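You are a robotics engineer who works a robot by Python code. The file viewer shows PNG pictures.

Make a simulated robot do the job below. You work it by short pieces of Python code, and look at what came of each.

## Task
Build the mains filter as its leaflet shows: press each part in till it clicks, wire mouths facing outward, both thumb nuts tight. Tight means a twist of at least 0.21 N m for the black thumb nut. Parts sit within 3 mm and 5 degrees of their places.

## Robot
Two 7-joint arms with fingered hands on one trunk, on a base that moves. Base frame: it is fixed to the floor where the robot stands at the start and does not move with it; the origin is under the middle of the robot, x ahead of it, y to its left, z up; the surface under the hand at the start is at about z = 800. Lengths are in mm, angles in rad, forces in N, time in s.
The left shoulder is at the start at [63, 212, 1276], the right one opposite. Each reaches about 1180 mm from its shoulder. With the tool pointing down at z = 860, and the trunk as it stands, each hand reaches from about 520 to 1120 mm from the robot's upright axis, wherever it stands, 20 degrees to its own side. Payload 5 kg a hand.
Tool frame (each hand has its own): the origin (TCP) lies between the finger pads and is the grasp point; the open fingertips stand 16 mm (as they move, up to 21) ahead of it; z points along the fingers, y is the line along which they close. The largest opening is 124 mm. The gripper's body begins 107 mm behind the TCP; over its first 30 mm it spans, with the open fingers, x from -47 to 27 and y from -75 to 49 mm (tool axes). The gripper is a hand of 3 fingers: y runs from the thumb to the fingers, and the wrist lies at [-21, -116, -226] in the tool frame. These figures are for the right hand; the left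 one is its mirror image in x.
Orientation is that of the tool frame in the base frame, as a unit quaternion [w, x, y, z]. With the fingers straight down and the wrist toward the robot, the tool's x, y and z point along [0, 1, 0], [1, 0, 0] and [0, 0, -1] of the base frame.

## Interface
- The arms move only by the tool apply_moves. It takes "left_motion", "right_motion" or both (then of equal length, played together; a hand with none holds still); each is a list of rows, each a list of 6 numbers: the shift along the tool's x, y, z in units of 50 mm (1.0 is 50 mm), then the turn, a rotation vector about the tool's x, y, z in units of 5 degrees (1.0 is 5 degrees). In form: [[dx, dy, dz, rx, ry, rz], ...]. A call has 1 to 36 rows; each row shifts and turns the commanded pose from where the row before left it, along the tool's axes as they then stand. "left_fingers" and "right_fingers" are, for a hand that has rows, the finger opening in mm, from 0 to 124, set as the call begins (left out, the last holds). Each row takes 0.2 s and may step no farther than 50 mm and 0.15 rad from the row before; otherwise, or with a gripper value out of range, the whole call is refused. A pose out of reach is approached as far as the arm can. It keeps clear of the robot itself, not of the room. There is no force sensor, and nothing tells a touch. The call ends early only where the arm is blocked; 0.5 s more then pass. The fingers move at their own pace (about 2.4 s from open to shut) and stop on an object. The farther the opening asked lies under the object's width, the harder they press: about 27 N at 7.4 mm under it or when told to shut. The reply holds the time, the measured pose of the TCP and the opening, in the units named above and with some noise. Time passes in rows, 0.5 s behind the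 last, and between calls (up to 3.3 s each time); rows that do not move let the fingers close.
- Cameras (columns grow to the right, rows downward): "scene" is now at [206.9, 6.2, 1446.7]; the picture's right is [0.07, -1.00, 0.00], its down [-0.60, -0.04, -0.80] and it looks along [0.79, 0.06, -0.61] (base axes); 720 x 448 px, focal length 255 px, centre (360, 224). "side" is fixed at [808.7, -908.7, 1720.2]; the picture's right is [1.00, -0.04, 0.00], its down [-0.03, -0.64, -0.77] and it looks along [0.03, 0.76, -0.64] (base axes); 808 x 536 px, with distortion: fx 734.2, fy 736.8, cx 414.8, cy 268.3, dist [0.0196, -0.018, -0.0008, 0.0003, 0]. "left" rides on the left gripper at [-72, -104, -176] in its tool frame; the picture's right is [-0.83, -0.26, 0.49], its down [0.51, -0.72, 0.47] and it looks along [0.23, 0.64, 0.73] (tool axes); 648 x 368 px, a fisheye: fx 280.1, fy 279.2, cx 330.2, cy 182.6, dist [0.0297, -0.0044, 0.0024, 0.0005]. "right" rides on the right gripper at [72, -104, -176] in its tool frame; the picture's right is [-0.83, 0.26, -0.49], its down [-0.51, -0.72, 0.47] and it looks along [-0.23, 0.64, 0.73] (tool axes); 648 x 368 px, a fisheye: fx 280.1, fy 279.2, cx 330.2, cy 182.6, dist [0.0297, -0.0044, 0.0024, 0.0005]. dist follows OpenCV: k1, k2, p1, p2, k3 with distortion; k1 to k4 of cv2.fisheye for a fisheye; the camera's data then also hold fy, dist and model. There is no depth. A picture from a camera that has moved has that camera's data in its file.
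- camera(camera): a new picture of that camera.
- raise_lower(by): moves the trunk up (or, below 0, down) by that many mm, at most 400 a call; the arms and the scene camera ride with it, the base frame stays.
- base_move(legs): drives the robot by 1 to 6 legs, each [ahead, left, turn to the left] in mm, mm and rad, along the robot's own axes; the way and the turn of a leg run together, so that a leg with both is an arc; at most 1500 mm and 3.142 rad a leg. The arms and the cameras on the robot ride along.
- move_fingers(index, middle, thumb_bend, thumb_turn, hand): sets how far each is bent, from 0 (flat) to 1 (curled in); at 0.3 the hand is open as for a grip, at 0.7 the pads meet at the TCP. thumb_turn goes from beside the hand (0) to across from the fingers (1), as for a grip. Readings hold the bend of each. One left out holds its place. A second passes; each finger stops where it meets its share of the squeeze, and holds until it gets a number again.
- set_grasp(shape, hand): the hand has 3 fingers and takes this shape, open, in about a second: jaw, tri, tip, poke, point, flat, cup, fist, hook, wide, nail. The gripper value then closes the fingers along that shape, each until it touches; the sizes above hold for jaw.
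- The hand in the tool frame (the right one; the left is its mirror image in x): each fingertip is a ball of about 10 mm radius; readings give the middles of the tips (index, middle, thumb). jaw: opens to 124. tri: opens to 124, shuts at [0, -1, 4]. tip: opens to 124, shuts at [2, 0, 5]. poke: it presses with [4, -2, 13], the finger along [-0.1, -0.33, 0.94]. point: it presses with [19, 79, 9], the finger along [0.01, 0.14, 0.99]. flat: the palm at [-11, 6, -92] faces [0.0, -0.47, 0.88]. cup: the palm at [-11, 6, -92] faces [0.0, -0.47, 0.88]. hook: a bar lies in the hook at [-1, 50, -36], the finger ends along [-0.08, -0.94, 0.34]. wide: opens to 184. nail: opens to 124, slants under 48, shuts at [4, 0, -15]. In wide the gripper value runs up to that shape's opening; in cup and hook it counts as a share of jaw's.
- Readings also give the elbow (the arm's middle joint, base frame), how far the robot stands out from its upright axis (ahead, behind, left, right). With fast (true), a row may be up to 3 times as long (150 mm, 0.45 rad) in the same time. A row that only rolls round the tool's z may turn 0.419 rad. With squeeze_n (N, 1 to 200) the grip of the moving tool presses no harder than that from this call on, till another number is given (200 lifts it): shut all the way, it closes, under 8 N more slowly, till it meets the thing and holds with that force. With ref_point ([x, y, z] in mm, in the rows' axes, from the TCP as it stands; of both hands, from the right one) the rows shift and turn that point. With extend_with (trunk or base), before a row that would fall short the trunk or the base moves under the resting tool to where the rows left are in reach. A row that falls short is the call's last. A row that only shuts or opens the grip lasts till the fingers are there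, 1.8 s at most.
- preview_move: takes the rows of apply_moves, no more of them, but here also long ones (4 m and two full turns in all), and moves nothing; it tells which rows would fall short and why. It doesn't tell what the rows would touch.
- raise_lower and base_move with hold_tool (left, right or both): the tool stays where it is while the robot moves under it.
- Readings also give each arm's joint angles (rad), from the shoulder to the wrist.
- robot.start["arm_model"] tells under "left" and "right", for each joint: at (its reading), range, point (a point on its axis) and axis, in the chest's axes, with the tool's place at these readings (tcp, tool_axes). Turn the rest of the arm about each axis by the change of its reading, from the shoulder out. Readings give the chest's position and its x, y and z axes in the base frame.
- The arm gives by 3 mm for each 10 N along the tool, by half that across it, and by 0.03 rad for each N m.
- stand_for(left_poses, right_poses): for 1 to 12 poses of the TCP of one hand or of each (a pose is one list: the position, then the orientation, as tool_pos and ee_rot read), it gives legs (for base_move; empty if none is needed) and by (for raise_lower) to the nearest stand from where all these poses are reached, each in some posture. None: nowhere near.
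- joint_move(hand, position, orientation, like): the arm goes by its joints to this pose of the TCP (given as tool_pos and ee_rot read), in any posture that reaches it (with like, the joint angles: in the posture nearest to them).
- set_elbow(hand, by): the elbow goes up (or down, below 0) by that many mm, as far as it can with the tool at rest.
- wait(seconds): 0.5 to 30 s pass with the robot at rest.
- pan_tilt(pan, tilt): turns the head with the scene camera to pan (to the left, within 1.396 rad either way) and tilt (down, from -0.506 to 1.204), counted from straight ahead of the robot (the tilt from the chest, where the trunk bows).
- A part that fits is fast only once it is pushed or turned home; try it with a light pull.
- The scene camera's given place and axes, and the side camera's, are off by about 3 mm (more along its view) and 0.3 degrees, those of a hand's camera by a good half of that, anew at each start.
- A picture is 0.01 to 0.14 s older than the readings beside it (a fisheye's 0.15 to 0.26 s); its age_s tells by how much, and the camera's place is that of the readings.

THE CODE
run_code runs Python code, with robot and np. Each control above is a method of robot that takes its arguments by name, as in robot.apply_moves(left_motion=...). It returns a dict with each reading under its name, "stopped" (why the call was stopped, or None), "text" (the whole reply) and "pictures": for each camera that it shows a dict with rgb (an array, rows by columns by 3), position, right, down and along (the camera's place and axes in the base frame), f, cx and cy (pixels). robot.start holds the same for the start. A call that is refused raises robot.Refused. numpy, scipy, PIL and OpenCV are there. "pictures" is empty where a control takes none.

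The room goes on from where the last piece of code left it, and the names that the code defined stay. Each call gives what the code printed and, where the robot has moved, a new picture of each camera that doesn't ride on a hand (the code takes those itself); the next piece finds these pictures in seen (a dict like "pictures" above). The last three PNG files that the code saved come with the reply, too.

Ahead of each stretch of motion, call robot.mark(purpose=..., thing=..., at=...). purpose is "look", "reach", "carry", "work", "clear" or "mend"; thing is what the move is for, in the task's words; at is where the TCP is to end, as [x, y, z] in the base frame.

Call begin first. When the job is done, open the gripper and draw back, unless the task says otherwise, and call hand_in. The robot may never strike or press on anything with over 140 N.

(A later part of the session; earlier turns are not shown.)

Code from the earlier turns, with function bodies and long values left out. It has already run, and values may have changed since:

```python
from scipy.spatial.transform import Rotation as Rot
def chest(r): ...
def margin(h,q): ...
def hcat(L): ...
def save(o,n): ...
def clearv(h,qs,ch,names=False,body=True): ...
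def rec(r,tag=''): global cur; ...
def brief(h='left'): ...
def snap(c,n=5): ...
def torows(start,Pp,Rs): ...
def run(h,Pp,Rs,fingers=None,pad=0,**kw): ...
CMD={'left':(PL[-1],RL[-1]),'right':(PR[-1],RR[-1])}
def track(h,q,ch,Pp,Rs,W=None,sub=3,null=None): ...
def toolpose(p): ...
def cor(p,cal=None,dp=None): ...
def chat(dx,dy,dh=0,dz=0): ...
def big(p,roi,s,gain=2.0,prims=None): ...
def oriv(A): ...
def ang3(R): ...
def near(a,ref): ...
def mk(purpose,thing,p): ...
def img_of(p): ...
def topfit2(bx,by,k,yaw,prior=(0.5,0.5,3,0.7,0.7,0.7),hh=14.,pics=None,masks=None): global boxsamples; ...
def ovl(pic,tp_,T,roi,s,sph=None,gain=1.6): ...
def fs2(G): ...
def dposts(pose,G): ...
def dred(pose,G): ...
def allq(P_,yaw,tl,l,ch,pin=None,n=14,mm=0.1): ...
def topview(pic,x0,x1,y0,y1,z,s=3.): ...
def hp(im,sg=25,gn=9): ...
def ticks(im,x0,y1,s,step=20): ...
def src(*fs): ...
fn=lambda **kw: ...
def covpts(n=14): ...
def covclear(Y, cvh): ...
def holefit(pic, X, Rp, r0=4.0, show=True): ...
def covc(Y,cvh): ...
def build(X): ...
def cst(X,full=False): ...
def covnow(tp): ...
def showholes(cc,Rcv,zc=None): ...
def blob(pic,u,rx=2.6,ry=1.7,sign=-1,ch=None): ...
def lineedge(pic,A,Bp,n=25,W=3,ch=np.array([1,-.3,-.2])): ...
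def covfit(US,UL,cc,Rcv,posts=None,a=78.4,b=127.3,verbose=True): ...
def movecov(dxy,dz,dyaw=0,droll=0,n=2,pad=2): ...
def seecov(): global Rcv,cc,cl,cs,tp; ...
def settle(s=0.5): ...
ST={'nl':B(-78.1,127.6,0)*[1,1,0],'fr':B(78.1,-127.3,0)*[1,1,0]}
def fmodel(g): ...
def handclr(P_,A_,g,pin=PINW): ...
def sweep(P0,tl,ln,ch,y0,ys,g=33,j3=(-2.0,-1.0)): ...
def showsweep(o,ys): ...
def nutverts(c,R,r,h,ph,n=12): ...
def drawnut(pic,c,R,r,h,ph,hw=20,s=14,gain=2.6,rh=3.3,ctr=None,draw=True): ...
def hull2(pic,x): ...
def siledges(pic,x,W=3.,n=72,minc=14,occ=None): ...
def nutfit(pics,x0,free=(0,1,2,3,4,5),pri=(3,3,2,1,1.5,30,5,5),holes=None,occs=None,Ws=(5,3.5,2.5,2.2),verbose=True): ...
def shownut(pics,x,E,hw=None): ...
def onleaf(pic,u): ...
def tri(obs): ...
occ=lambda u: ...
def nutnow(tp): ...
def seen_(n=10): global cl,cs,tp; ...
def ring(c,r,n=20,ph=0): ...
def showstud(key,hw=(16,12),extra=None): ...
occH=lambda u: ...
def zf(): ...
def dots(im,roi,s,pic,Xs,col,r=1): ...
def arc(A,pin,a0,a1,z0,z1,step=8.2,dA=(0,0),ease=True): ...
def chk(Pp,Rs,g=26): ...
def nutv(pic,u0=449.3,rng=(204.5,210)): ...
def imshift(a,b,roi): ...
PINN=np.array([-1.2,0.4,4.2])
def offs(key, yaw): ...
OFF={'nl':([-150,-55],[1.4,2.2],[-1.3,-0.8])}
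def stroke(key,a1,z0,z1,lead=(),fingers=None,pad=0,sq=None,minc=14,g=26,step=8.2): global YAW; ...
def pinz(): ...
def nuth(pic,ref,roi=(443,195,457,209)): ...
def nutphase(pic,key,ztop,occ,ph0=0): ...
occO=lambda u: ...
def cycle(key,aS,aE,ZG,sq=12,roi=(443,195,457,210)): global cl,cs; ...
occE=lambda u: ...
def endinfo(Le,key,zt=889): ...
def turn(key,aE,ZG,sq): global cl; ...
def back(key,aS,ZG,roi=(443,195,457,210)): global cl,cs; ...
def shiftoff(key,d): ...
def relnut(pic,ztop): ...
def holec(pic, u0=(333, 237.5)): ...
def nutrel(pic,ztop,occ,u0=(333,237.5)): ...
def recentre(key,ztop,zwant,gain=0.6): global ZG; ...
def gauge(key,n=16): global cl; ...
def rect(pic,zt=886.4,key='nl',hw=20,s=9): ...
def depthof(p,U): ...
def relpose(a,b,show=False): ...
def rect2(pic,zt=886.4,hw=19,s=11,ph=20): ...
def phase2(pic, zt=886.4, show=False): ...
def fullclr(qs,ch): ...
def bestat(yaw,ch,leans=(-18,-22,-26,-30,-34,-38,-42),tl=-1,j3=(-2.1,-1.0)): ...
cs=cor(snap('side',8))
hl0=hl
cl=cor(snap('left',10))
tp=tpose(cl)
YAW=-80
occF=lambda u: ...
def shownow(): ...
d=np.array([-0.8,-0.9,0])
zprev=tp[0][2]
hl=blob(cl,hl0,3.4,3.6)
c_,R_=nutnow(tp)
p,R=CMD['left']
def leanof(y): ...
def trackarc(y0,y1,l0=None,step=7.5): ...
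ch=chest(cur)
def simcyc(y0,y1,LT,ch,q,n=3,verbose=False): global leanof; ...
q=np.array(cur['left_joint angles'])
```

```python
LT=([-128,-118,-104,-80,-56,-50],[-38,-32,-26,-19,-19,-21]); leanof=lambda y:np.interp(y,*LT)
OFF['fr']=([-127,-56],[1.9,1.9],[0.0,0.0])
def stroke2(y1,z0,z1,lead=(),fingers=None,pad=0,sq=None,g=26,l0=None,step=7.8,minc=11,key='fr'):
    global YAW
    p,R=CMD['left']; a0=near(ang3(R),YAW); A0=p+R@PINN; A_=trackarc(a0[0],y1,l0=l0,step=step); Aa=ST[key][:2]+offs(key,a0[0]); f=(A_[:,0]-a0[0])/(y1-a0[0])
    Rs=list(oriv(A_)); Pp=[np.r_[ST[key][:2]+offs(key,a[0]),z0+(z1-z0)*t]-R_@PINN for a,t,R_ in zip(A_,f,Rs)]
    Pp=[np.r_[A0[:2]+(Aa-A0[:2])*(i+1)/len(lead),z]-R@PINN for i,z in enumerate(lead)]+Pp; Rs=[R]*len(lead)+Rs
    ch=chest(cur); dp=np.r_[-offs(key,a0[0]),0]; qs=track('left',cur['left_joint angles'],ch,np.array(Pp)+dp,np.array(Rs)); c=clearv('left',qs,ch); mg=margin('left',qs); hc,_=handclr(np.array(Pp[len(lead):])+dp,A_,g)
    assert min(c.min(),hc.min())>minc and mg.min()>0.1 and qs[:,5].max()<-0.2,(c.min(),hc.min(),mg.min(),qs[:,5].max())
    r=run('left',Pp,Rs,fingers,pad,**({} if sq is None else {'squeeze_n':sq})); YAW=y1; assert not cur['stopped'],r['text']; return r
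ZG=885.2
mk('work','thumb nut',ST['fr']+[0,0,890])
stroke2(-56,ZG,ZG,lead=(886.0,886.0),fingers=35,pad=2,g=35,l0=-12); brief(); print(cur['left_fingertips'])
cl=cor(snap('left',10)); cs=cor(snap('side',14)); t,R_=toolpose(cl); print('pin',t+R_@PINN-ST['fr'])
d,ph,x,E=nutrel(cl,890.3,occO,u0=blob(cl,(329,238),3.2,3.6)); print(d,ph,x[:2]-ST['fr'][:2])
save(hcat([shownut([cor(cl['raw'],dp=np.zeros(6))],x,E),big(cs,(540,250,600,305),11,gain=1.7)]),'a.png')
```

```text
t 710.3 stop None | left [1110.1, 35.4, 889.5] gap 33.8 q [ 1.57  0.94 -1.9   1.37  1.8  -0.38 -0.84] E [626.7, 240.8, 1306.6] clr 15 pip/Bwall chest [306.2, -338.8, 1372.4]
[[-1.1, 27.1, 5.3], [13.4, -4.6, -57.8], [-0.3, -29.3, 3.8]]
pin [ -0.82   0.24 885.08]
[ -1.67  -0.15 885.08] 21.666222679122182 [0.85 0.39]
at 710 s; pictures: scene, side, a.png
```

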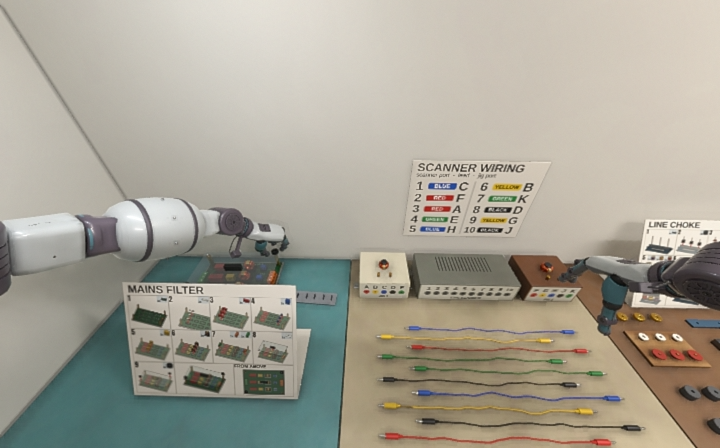

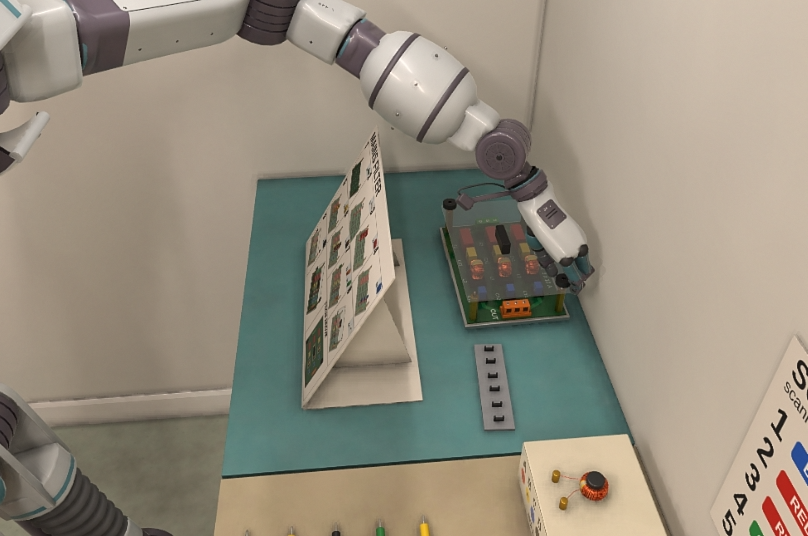

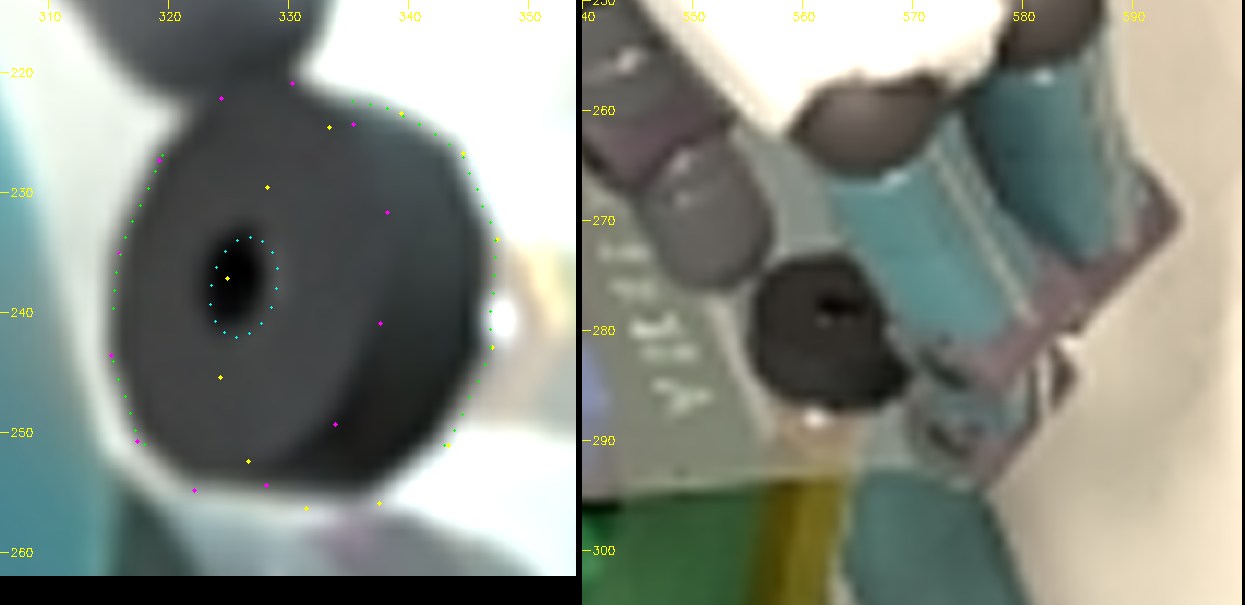

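```python
SREF=[cs]; LREF=[cl]; NLOG=[]; shiftoff('fr',(1.0,0.0)); CUM=0
def turn2(sq,y1=-127,push=0.4,pad=0):
    global cl,CUM
    mk('work','thumb nut',ST['fr']+[0,0,888]); y0=YAW
    stroke2(y1,ZG-push,ZG-push-0.1,lead=(ZG,ZG-0.3*push,ZG-0.7*push),fingers=8,sq=sq,pad=pad); T=np.array(cur['left_fingertips']); CUM+=y0-y1
    cl=cor(snap('left',4)); t,R=toolpose(cl); q=np.array(cur['left_joint angles']); c,nm=clearv('left',q[None],chest(cur),True); NLOG.append(cl)
    print('end  cum',CUM,'idx',T[0],'thb',T[2],'pin',(t+R@PINN-ST['fr']).round(1),'J3 %.2f clr %.0f %s'%(q[2],c[0],nm[0])); return T
T=turn2(10,push=1.6,pad=1); brief(); cs=cor(snap('side',8))
save(hcat([big(cl,(295,195,370,280),8,gain=2.2),big(cs,(530,240,600,305),10,gain=1.7)]),'a.png')
```

```text
end  cum 71 idx [-1.2 19.4  4.3] thb [ -1.  -22.6   3.4] pin [  0.6   0.3 885. ] J3 -1.39 clr 15 wrist/Bwall
t 714.5 stop None | left [1110.4, 34.9, 888.1] gap 21.8 q [ 1.3   0.75 -1.39  0.77  2.36 -1.35 -2.69] E [665.3, 169.7, 1219.7] clr 15 wrist/Bwall chest [306.0, -339.0, 1372.0]
at 714 s; pictures: scene, side, a.png
```

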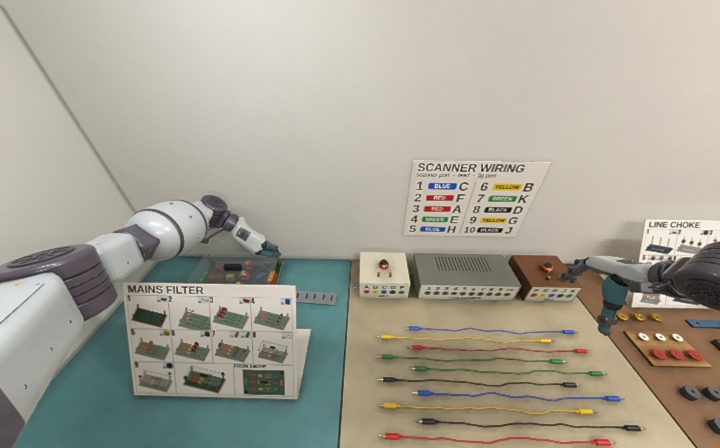

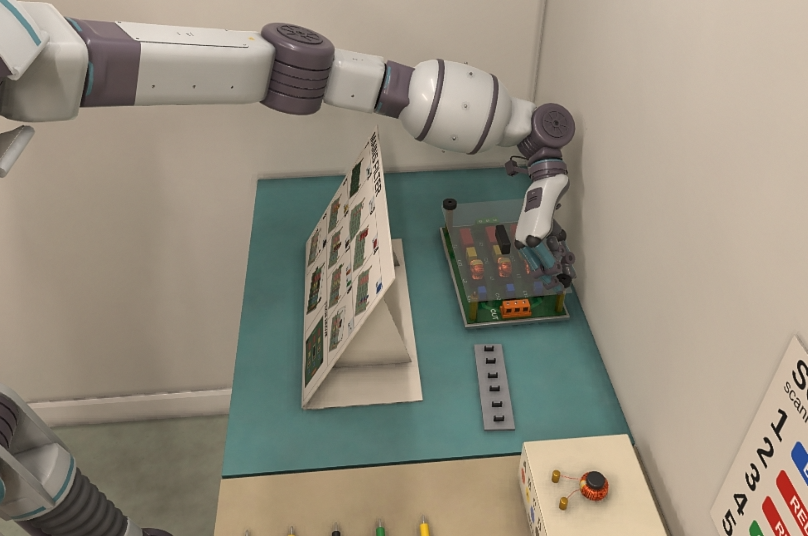

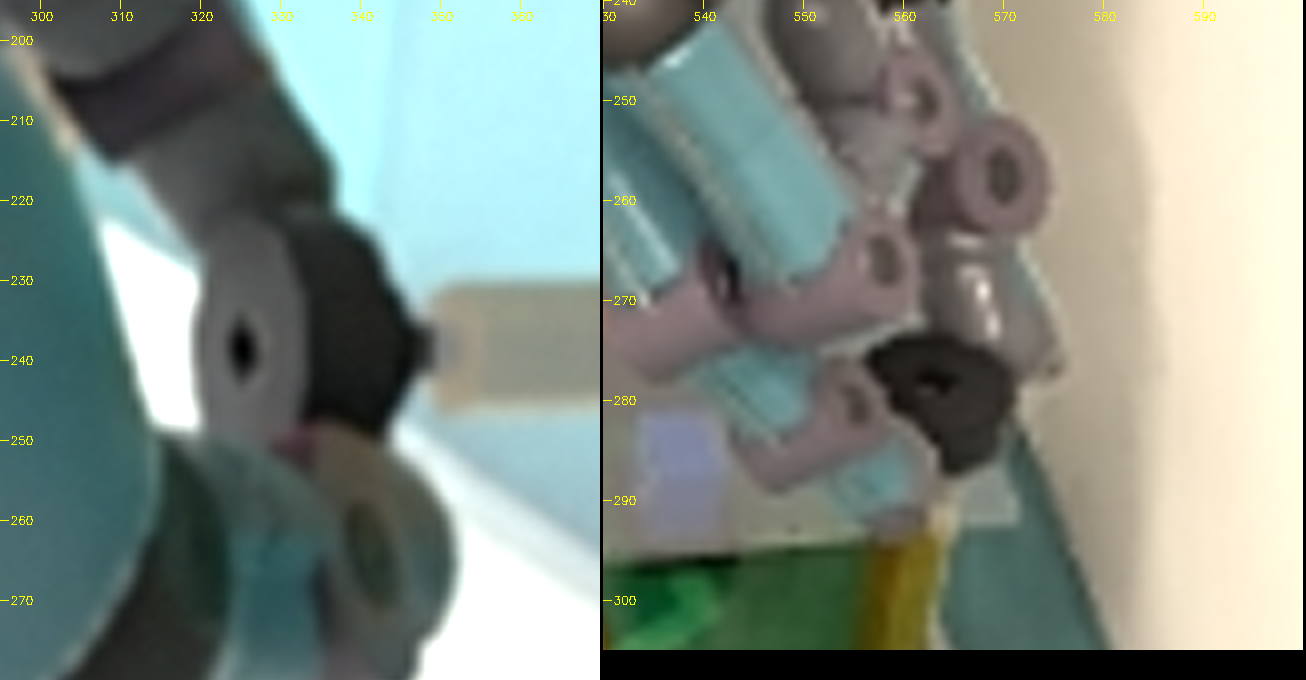

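```python
pl=cor(snap('left',4)); ps=snap('side',2)
print(brief())
from PIL import Image
a=img_of(pl); b=img_of(ps)
print(a.shape,b.shape)
Image.fromarray(np.clip(a,0,255).astype(np.uint8)).resize((1296,736),Image.LANCZOS).save('/tmp/l.png')
Image.fromarray(np.clip(b,0,255).astype(np.uint8)).resize((1616,1072),Image.LANCZOS).save('/tmp/s.png')
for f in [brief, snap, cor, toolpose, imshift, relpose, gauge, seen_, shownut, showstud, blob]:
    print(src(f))
```

```text
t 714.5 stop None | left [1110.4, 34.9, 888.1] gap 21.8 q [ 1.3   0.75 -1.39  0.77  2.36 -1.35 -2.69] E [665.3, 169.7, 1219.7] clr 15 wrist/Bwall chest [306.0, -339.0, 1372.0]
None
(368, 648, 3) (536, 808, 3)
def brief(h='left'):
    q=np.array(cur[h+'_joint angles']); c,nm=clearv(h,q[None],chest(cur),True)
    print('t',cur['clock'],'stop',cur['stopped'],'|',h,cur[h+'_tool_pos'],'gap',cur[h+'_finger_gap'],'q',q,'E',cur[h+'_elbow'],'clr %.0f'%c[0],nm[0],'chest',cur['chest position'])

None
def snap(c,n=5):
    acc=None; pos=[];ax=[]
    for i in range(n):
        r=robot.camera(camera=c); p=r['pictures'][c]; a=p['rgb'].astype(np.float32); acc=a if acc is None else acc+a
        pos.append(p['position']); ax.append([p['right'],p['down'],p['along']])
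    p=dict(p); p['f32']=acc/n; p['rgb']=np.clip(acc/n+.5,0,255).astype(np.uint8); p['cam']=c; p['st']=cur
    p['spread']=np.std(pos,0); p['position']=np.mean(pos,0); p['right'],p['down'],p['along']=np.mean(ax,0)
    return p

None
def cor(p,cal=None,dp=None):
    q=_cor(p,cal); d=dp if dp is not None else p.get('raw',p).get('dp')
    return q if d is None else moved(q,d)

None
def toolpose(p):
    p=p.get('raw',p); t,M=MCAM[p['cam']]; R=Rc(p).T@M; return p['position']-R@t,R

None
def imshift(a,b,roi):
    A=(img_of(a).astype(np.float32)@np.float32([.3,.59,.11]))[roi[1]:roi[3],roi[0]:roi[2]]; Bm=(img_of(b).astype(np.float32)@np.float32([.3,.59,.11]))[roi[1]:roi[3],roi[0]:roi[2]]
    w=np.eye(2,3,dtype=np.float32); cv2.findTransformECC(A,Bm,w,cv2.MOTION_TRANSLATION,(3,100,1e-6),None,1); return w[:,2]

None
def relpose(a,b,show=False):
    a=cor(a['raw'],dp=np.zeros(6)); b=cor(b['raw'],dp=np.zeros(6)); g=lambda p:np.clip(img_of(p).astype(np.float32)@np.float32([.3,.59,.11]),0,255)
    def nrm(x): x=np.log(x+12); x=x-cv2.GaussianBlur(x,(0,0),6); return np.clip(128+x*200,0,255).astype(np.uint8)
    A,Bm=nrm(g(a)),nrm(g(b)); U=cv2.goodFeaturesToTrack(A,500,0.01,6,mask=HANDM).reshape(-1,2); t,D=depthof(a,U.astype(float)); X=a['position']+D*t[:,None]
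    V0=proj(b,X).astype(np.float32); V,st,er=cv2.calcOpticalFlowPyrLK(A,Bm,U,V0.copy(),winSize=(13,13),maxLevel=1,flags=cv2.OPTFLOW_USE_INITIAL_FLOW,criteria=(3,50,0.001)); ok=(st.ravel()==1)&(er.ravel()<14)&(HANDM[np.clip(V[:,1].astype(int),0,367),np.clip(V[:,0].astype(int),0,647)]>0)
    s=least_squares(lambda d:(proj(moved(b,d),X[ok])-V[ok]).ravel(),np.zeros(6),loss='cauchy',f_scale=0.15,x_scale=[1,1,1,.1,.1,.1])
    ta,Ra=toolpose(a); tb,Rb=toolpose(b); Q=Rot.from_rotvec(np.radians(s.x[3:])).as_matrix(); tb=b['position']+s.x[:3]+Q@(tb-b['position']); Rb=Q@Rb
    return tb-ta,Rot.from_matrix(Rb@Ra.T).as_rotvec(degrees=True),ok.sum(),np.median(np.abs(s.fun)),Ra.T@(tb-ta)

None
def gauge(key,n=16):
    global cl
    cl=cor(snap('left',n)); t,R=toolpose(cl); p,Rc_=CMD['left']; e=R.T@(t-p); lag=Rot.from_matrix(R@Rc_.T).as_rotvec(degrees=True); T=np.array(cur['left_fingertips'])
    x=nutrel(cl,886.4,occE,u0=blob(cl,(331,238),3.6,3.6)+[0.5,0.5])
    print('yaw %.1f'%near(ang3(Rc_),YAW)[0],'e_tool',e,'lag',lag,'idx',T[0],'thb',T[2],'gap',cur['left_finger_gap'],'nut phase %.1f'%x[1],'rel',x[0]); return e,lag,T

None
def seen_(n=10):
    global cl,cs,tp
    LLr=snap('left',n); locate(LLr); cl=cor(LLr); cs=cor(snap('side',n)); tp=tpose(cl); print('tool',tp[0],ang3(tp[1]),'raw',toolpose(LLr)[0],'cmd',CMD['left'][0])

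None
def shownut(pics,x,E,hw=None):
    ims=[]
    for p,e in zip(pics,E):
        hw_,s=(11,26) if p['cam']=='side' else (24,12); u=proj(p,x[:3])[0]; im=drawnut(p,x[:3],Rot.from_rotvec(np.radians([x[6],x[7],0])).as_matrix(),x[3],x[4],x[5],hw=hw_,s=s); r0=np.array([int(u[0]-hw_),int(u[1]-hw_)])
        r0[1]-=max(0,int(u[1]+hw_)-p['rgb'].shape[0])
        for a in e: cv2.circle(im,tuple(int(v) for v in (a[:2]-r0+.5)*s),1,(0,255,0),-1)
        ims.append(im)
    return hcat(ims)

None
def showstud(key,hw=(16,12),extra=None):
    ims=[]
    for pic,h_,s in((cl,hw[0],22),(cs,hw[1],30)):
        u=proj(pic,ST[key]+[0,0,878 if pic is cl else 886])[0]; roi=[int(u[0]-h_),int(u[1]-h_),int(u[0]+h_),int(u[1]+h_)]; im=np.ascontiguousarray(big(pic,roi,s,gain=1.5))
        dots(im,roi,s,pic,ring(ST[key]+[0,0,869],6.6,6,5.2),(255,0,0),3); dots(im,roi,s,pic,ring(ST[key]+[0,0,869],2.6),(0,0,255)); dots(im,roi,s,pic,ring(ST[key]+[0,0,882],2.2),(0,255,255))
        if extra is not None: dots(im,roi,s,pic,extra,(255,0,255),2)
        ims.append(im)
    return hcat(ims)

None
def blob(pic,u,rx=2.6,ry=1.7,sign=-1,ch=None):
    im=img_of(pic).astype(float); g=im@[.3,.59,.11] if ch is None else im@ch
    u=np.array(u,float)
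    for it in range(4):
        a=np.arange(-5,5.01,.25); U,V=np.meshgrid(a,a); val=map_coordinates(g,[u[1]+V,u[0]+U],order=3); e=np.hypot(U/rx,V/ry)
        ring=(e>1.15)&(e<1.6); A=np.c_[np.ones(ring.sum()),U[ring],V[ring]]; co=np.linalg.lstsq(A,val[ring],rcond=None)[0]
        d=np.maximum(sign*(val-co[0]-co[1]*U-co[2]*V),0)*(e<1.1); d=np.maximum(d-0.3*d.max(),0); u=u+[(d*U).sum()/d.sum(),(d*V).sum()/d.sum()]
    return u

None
at 714 s; pictures: l.png, s.png
```

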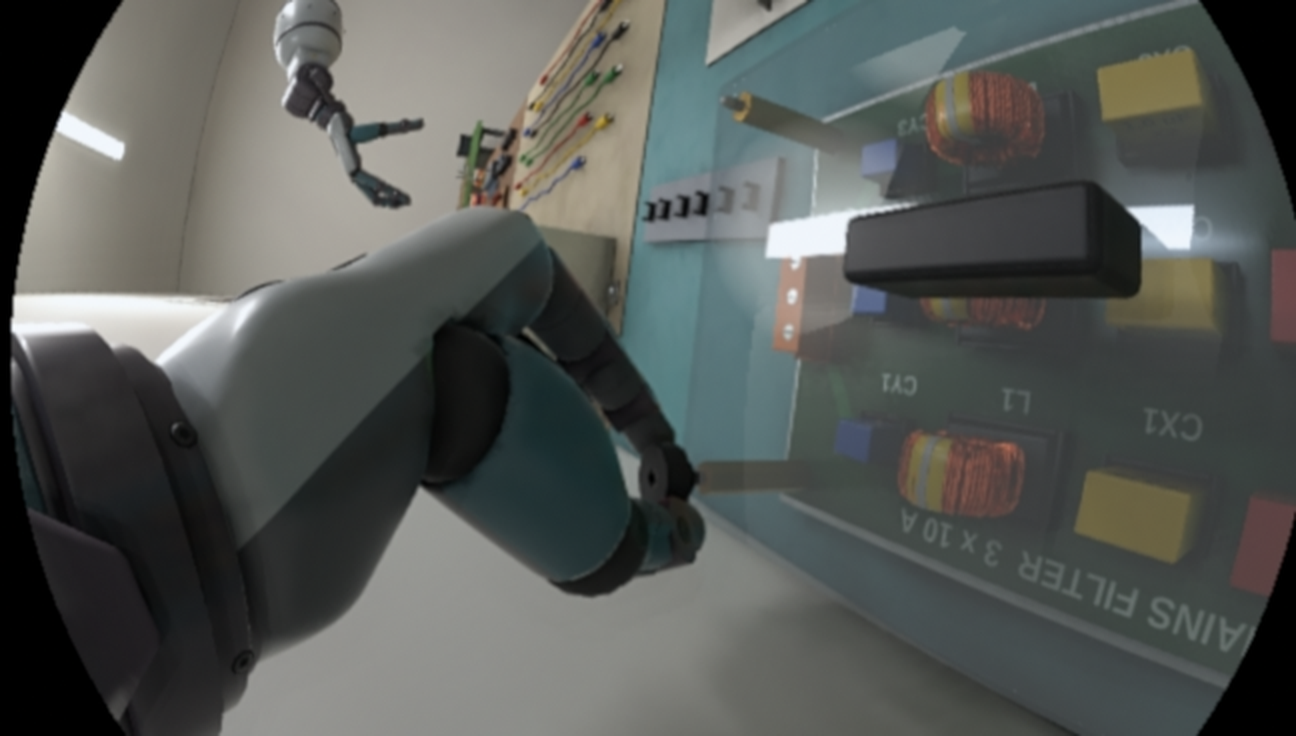

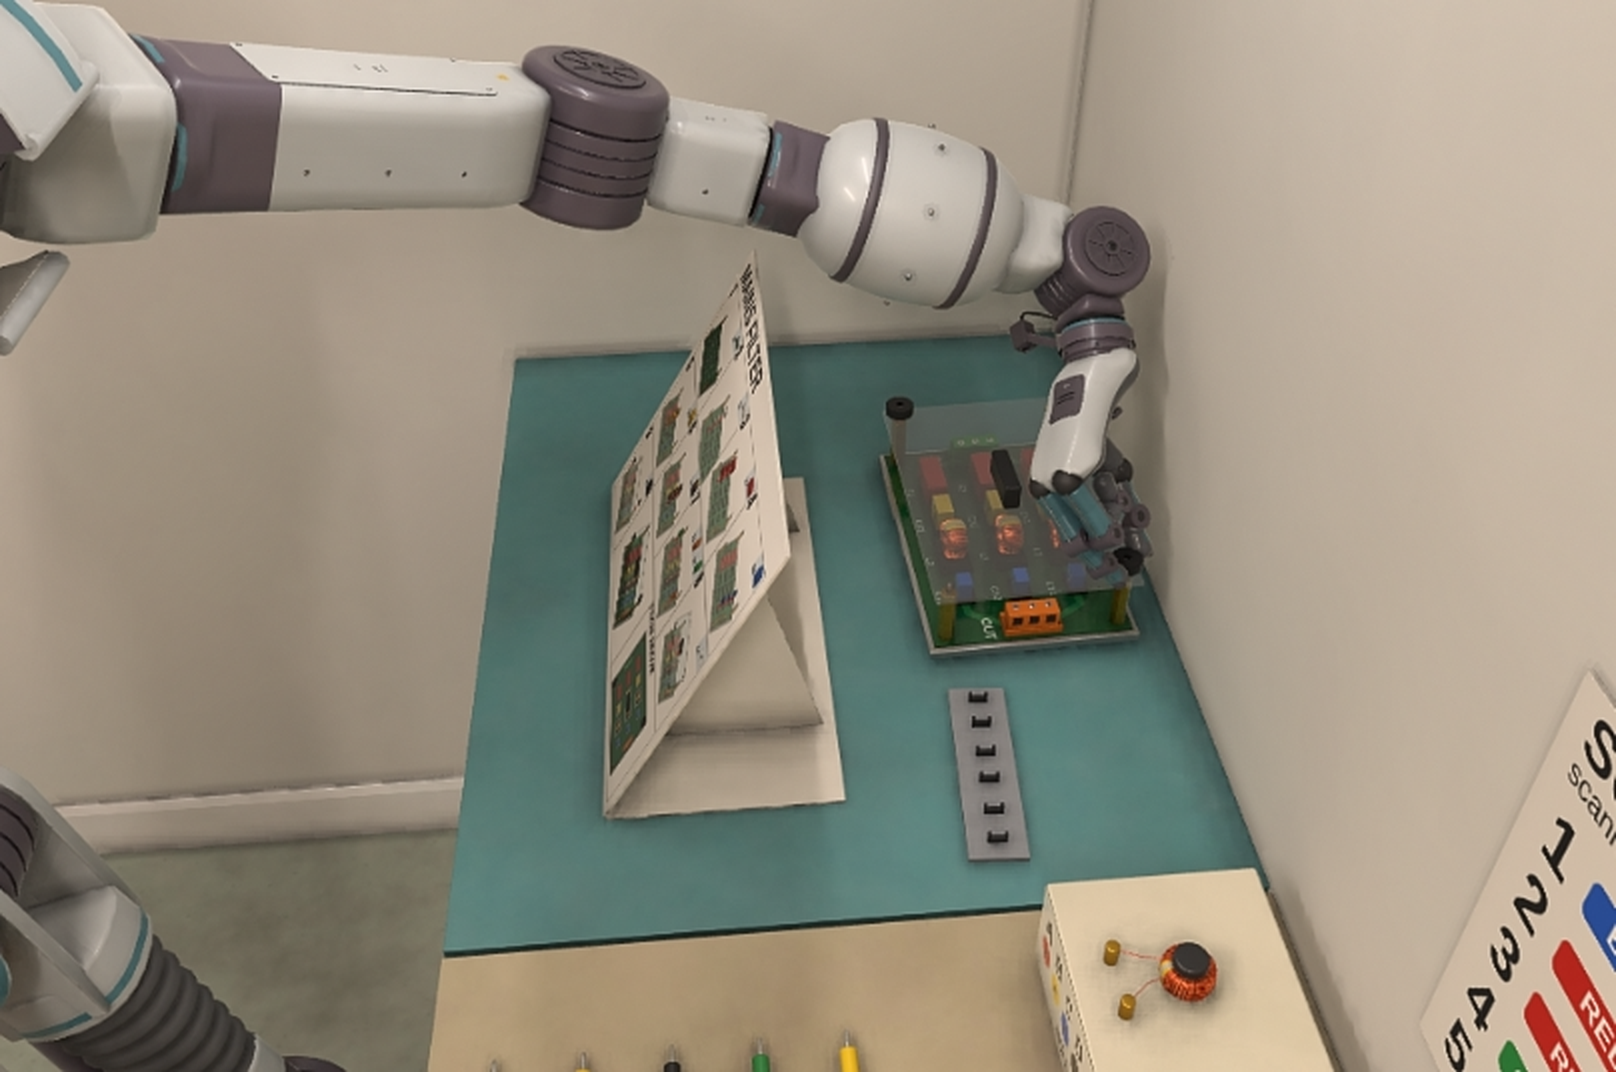

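```python
def plan2(y1,z0,z1,step=7.8,key='fr',g=35):
    p,R=CMD['left']; a0=near(ang3(R),YAW); A_=trackarc(a0[0],y1,step=step); f=(A_[:,0]-a0[0])/(y1-a0[0])
    Rs=list(oriv(A_)); Pp=[np.r_[ST[key][:2]+offs(key,a[0]),z0+(z1-z0)*t]-R_@PINN for a,t,R_ in zip(A_,f,Rs)]
    ch=chest(cur); dp=np.r_[-offs(key,a0[0]),0]; qs=track('left',cur['left_joint angles'],ch,np.array(Pp)+dp,np.array(Rs)); c,nm=clearv('left',qs,ch,True); mg=margin('left',qs); hc,_=handclr(np.array(Pp)+dp,A_,g)
    for a,q,cc,n,m,h in zip(A_,qs,c,nm,mg,hc): print(a.round(0),q.round(2),'%.0f'%cc,n,'%.2f'%m,'%.0f'%h)
plan2(-56,ZG,ZG)
print(CMD['left'][0],ang3(CMD['left'][1]),cur['left_tool_pos'])
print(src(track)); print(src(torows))
```

```text
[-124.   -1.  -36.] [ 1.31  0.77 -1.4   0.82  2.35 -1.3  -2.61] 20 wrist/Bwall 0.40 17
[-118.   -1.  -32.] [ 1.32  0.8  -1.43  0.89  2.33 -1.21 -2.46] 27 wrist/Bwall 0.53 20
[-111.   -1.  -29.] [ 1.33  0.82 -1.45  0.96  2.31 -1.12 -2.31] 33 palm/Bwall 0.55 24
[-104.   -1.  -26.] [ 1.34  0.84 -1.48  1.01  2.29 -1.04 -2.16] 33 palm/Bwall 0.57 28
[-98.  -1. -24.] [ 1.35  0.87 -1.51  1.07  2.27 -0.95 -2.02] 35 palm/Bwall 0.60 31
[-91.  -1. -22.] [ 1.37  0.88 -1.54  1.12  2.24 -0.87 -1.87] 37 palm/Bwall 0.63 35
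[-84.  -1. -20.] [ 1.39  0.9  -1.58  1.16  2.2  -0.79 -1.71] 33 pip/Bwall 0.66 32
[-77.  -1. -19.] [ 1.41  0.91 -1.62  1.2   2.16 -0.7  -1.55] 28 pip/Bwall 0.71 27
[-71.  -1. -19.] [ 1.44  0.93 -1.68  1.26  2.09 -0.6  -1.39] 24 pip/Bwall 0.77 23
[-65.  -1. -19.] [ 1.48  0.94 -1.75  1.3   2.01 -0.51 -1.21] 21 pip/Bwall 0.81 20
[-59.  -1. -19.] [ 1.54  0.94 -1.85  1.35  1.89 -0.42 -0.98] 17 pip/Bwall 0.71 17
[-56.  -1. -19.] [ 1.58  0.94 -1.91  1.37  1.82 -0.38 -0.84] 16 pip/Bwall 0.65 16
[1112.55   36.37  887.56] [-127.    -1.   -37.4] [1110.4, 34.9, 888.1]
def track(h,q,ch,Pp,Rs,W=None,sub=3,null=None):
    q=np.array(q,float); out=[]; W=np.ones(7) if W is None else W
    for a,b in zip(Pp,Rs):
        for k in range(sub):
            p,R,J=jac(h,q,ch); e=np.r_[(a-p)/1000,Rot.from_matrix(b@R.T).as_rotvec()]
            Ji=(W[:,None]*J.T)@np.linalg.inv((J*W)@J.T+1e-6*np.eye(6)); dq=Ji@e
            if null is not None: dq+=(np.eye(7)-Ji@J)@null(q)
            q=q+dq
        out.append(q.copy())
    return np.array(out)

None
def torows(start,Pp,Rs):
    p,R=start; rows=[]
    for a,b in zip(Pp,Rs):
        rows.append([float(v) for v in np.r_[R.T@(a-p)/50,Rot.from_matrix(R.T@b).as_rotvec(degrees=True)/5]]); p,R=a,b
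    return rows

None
at 714 s; pictures: none, as the robot has not moved
```

```python
mk('reach','thumb nut',ST['fr']+[0,0,888])
stroke2(-56,ZG,ZG,lead=(ZG-0.3,ZG),fingers=35,g=35); brief()
cl=cor(snap('left',6)); cs=cor(snap('side',6))
rel,ph,x,E=nutrel(cl,890.5,occO,u0=blob(cl,(326,237),3.6,3.6))
print('rel',rel,'phase',ph,x, phase2(cl,890.5))
t,R=toolpose(cl); print('pin',t+R@PINN-ST['fr'])
print(type(SREF),type(LREF))
save('/tmp/a.png',hcat([big(LREF,[296,205,366,275],8,gain=1.5),big(cl,[296,205,366,275],8,gain=1.5)]))
save('/tmp/b.png',hcat([big(SREF,[535,255,591,311],12,gain=1.5),big(cs,[535,255,591,311],12,gain=1.5)]))
```

```text
t 717.6 stop None | left [1112.3, 35.1, 889.3] gap 35.0 q [ 1.56  0.94 -1.88  1.36  1.81 -0.39 -0.84] E [624.6, 237.6, 1305.0] clr 14 pip/Bwall chest [306.4, -338.9, 1371.9]
rel [ -0.2   -0.09 885.86] phase 14.146583121146698 [1112.69   35.5   885.6    13.65    9.8    14.15    0.      0.  ] (np.float64(13.4), np.float64(0.17), np.float64(0.33))
pin [  1.84   0.37 885.86]
<class 'list'> <class 'list'>
Traceback (most recent call last):
  File "code490", line 8, in <module>
    save('/tmp/a.png',hcat([big(LREF,[296,205,366,275],8,gain=1.5),big(cl,[296,205,366,275],8,gain=1.5)]))
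                            ~~~^^^^^^^^^^^^^^^^^^^^^^^^^^^^^^^^^^^
  File "code98", line 3, in big
    return crop(p,*roi,s,None,gain=gain) if prims is None else overlay(p,prims,roi=roi,S=s*(roi[3]-roi[1]),gain=gain,both=False)
           ~~~~^^^^^^^^^^^^^^^^^^^^^^^^^
  File "code2", line 48, in crop
    im=p['f32'] if 'f32' in p else p['rgb'].astype(np.float32)
                                   ~^^^^^^^
TypeError: list indices must be integers or slices, not str
at 718 s; pictures: scene, side
```

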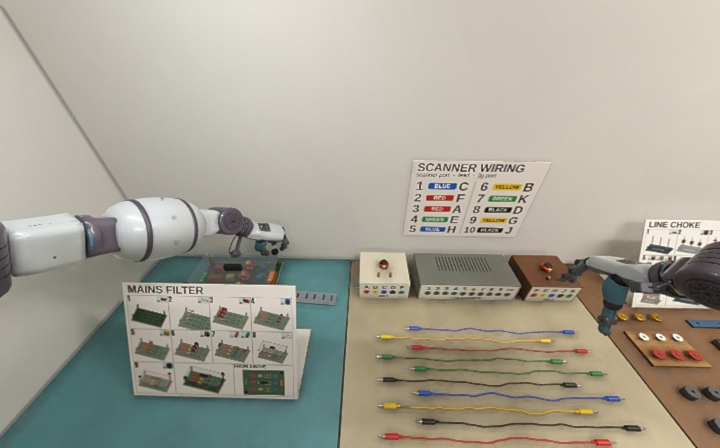

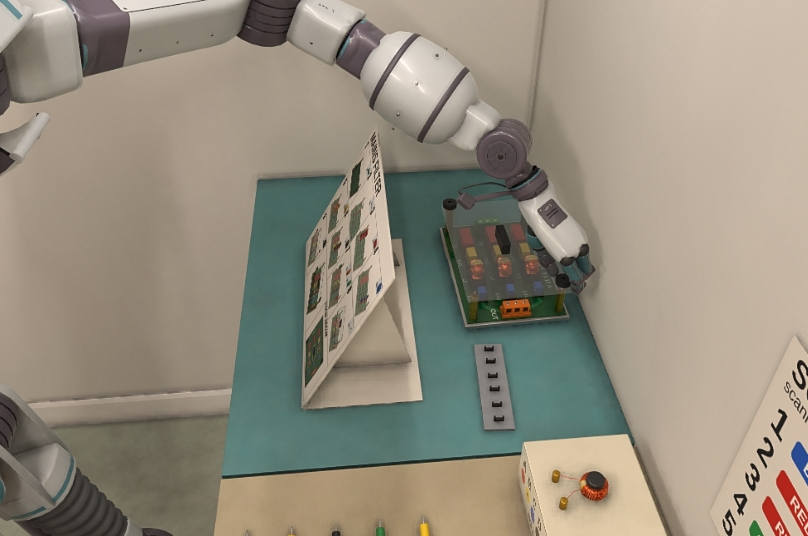

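```python
print(len(SREF),len(LREF))
SREF.append(cs); LREF.append(cl)
save('/tmp/a.png',hcat([big(LREF[0],[296,205,366,275],10,gain=1.5),big(cl,[296,205,366,275],10,gain=1.5)]))
save('/tmp/b.png',hcat([big(SREF[0],[535,255,591,311],14,gain=1.5),big(cs,[535,255,591,311],14,gain=1.5)]))
print(imshift(SREF[0],cs,(552,270,572,290)))
for p in LREF:
    rel,ph,x,E=nutrel(p,890.5,occO,u0=blob(p,(326,237),3.6,3.6)); t,R=toolpose(p); print(rel,ph,x[:3],t+R@PINN-ST['fr'])
```

```text
1 1
Traceback (most recent call last):
  File "code491", line 3, in <module>
    save('/tmp/a.png',hcat([big(LREF[0],[296,205,366,275],10,gain=1.5),big(cl,[296,205,366,275],10,gain=1.5)]))
    ~~~~^^^^^^^^^^^^^^^^^^^^^^^^^^^^^^^^^^^^^^^^^^^^^^^^^^^^^^^^^^^^^^^^^^^^^^^^^^^^^^^^^^^^^^^^^^^^^^^^^^^^^^^
AttributeError: 'str' object has no attribute '__array_interface__'
at 718 s; pictures: none, as the robot has not moved
```

```python
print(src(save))
save(hcat([big(LREF[0],[296,205,366,275],10,gain=1.5),big(cl,[296,205,366,275],10,gain=1.5)]),'/tmp/a.png')
save(hcat([big(SREF[0],[535,255,591,311],14,gain=1.5),big(cs,[535,255,591,311],14,gain=1.5)]),'/tmp/b.png')
print(imshift(SREF[0],cs,(552,270,572,290)))
for p in LREF:
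    rel,ph,x,E=nutrel(p,890.5,occO,u0=blob(p,(326,237),3.6,3.6)); t,R=toolpose(p); print(rel,ph,x[:3],t+R@PINN-ST['fr'])
```

```text
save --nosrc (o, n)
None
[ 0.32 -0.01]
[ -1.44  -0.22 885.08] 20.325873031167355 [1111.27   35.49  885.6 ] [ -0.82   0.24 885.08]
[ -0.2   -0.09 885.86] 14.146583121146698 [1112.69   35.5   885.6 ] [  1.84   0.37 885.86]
at 718 s; pictures: a.png, b.png
```

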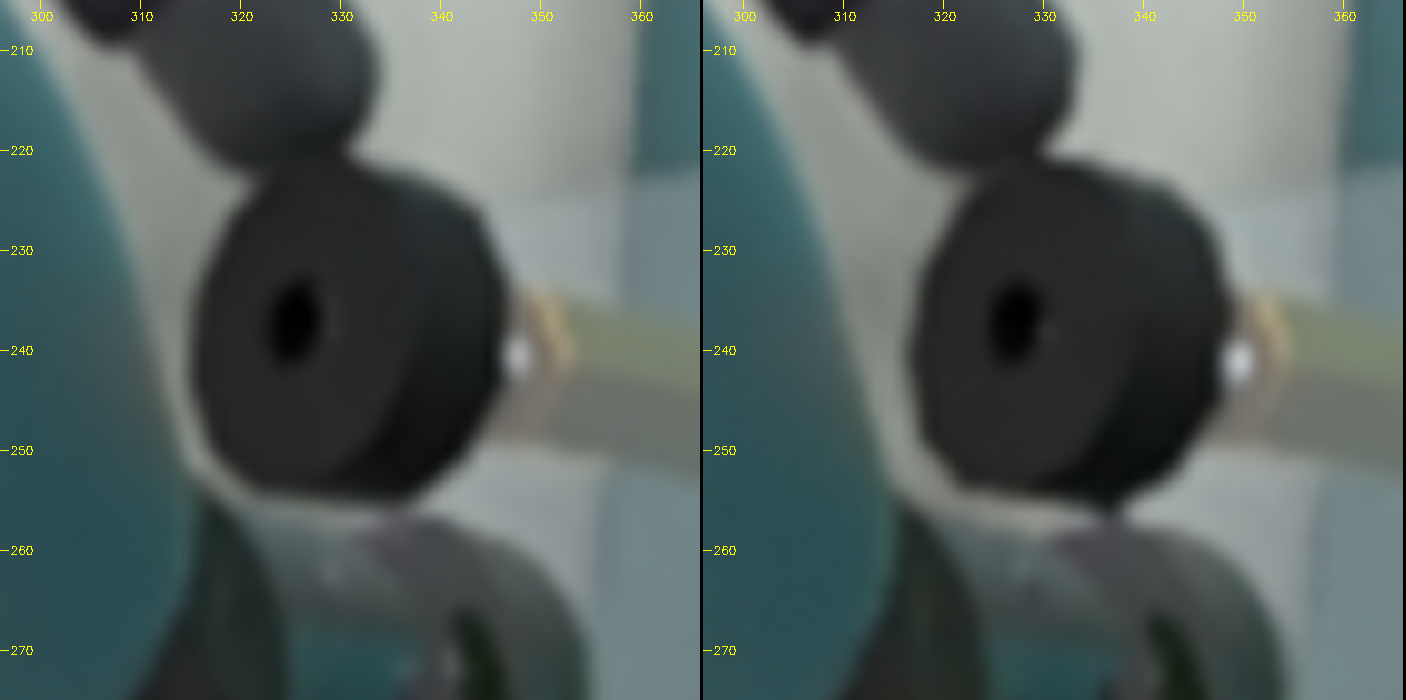

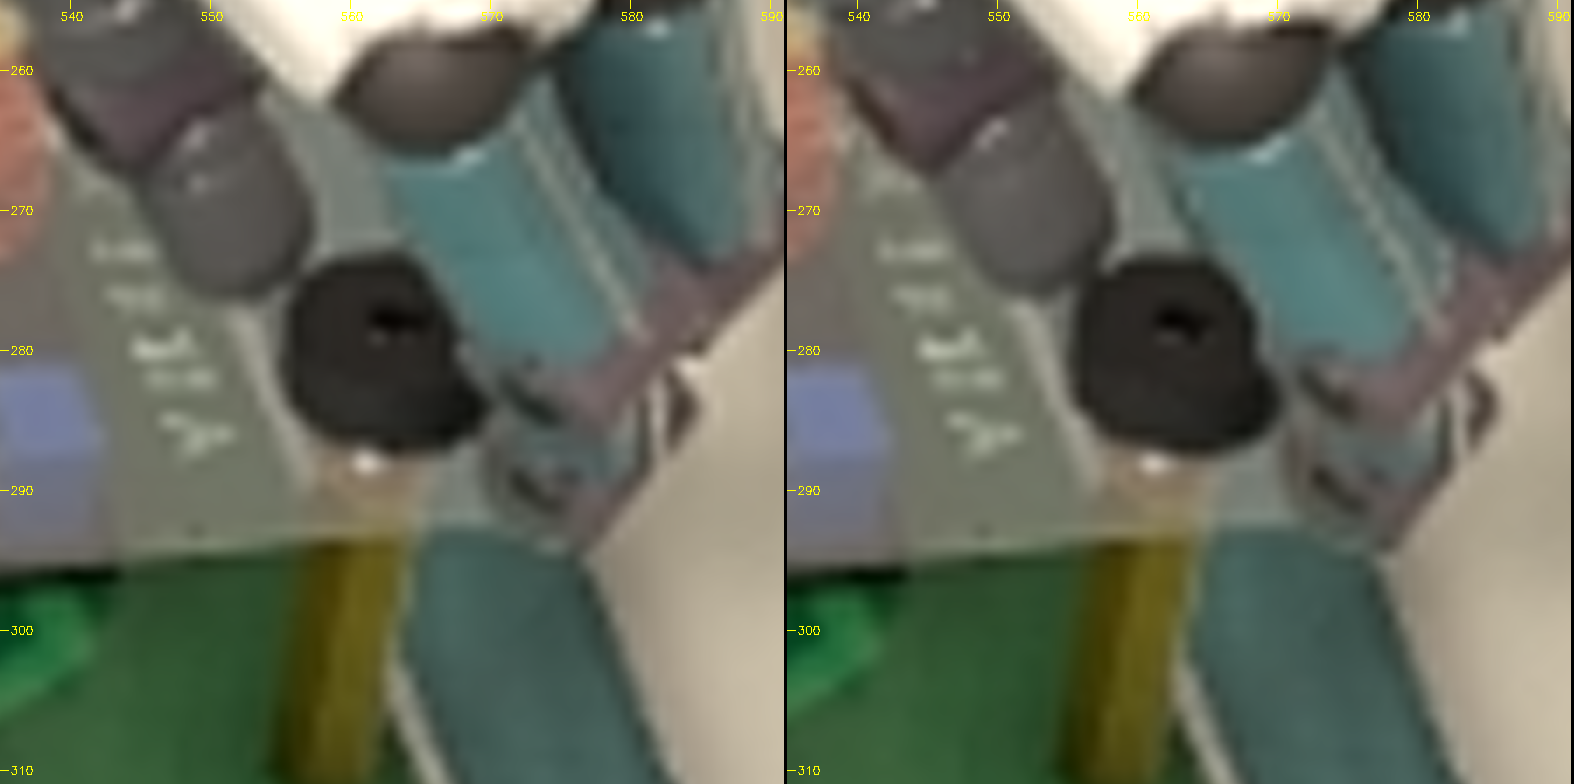

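```python
ZG=884.9; shiftoff('fr',(-0.4,-0.1))
T=turn2(12,push=1.5); brief()
def back2(ztop=None,show=False):
    global cl,cs
    mk('reach','thumb nut',ST['fr']+[0,0,888])
    stroke2(-56,ZG,ZG,lead=(ZG-0.3,ZG),fingers=35,g=35)
    cl=cor(snap('left',6)); cs=cor(snap('side',8)); SREF.append(cs); LREF.append(cl)
    zt=ztop if ztop is not None else 890.5-max(0,CUM*66/71-95)/360
    rel,ph,x,E=nutrel(cl,zt,occO,u0=blob(cl,(327,237),3.6,3.6)); t,R=toolpose(cl); q=np.array(cur['left_joint angles']); c,nm=clearv('left',q[None],chest(cur),True)
    print('open rel',rel.round(2),'phase %.1f'%ph,'pin',(t+R@PINN-ST['fr']).round(1),'zt %.1f'%zt,'side shift',imshift(SREF[0],cs,(553,274,565,290)),'J3 %.2f J6 %.2f clr %.0f %s'%(q[2],q[5],c[0],nm[0]))
    return rel,t+R@PINN-ST['fr']
endpic=cl
back2()
save(hcat([big(NLOG[-2],[300,205,380,275],10,gain=1.5),big(NLOG[-1],[300,205,380,275],10,gain=1.5)]),'/tmp/a.png')
save(hcat([big(SREF[0],[535,255,591,311],14,gain=1.5),big(cs,[535,255,591,311],14,gain=1.5)]),'/tmp/b.png')
```

```text
end  cum 142 idx [-1.6 18.5  5.8] thb [ -0.9 -21.9   3.3] pin [ -0.3  -1.5 884.7] J3 -1.38 clr 15 wrist/Bwall
t 721.6 stop None | left [1110.1, 34.9, 887.9] gap 20.4 q [ 1.29  0.75 -1.38  0.77  2.35 -1.36 -2.69] E [664.3, 172.5, 1214.3] clr 15 wrist/Bwall chest [306.2, -339.2, 1372.3]
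open rel [ -0.1   -0.16 885.85] phase 8.4 pin [ -1.4  -0.7 885.8] zt 890.4 side shift [0.16 0.2 ] J3 -1.89 J6 -0.39 clr 16 pip/Bwall
at 725 s; pictures: scene, side, a.png, b.png
```

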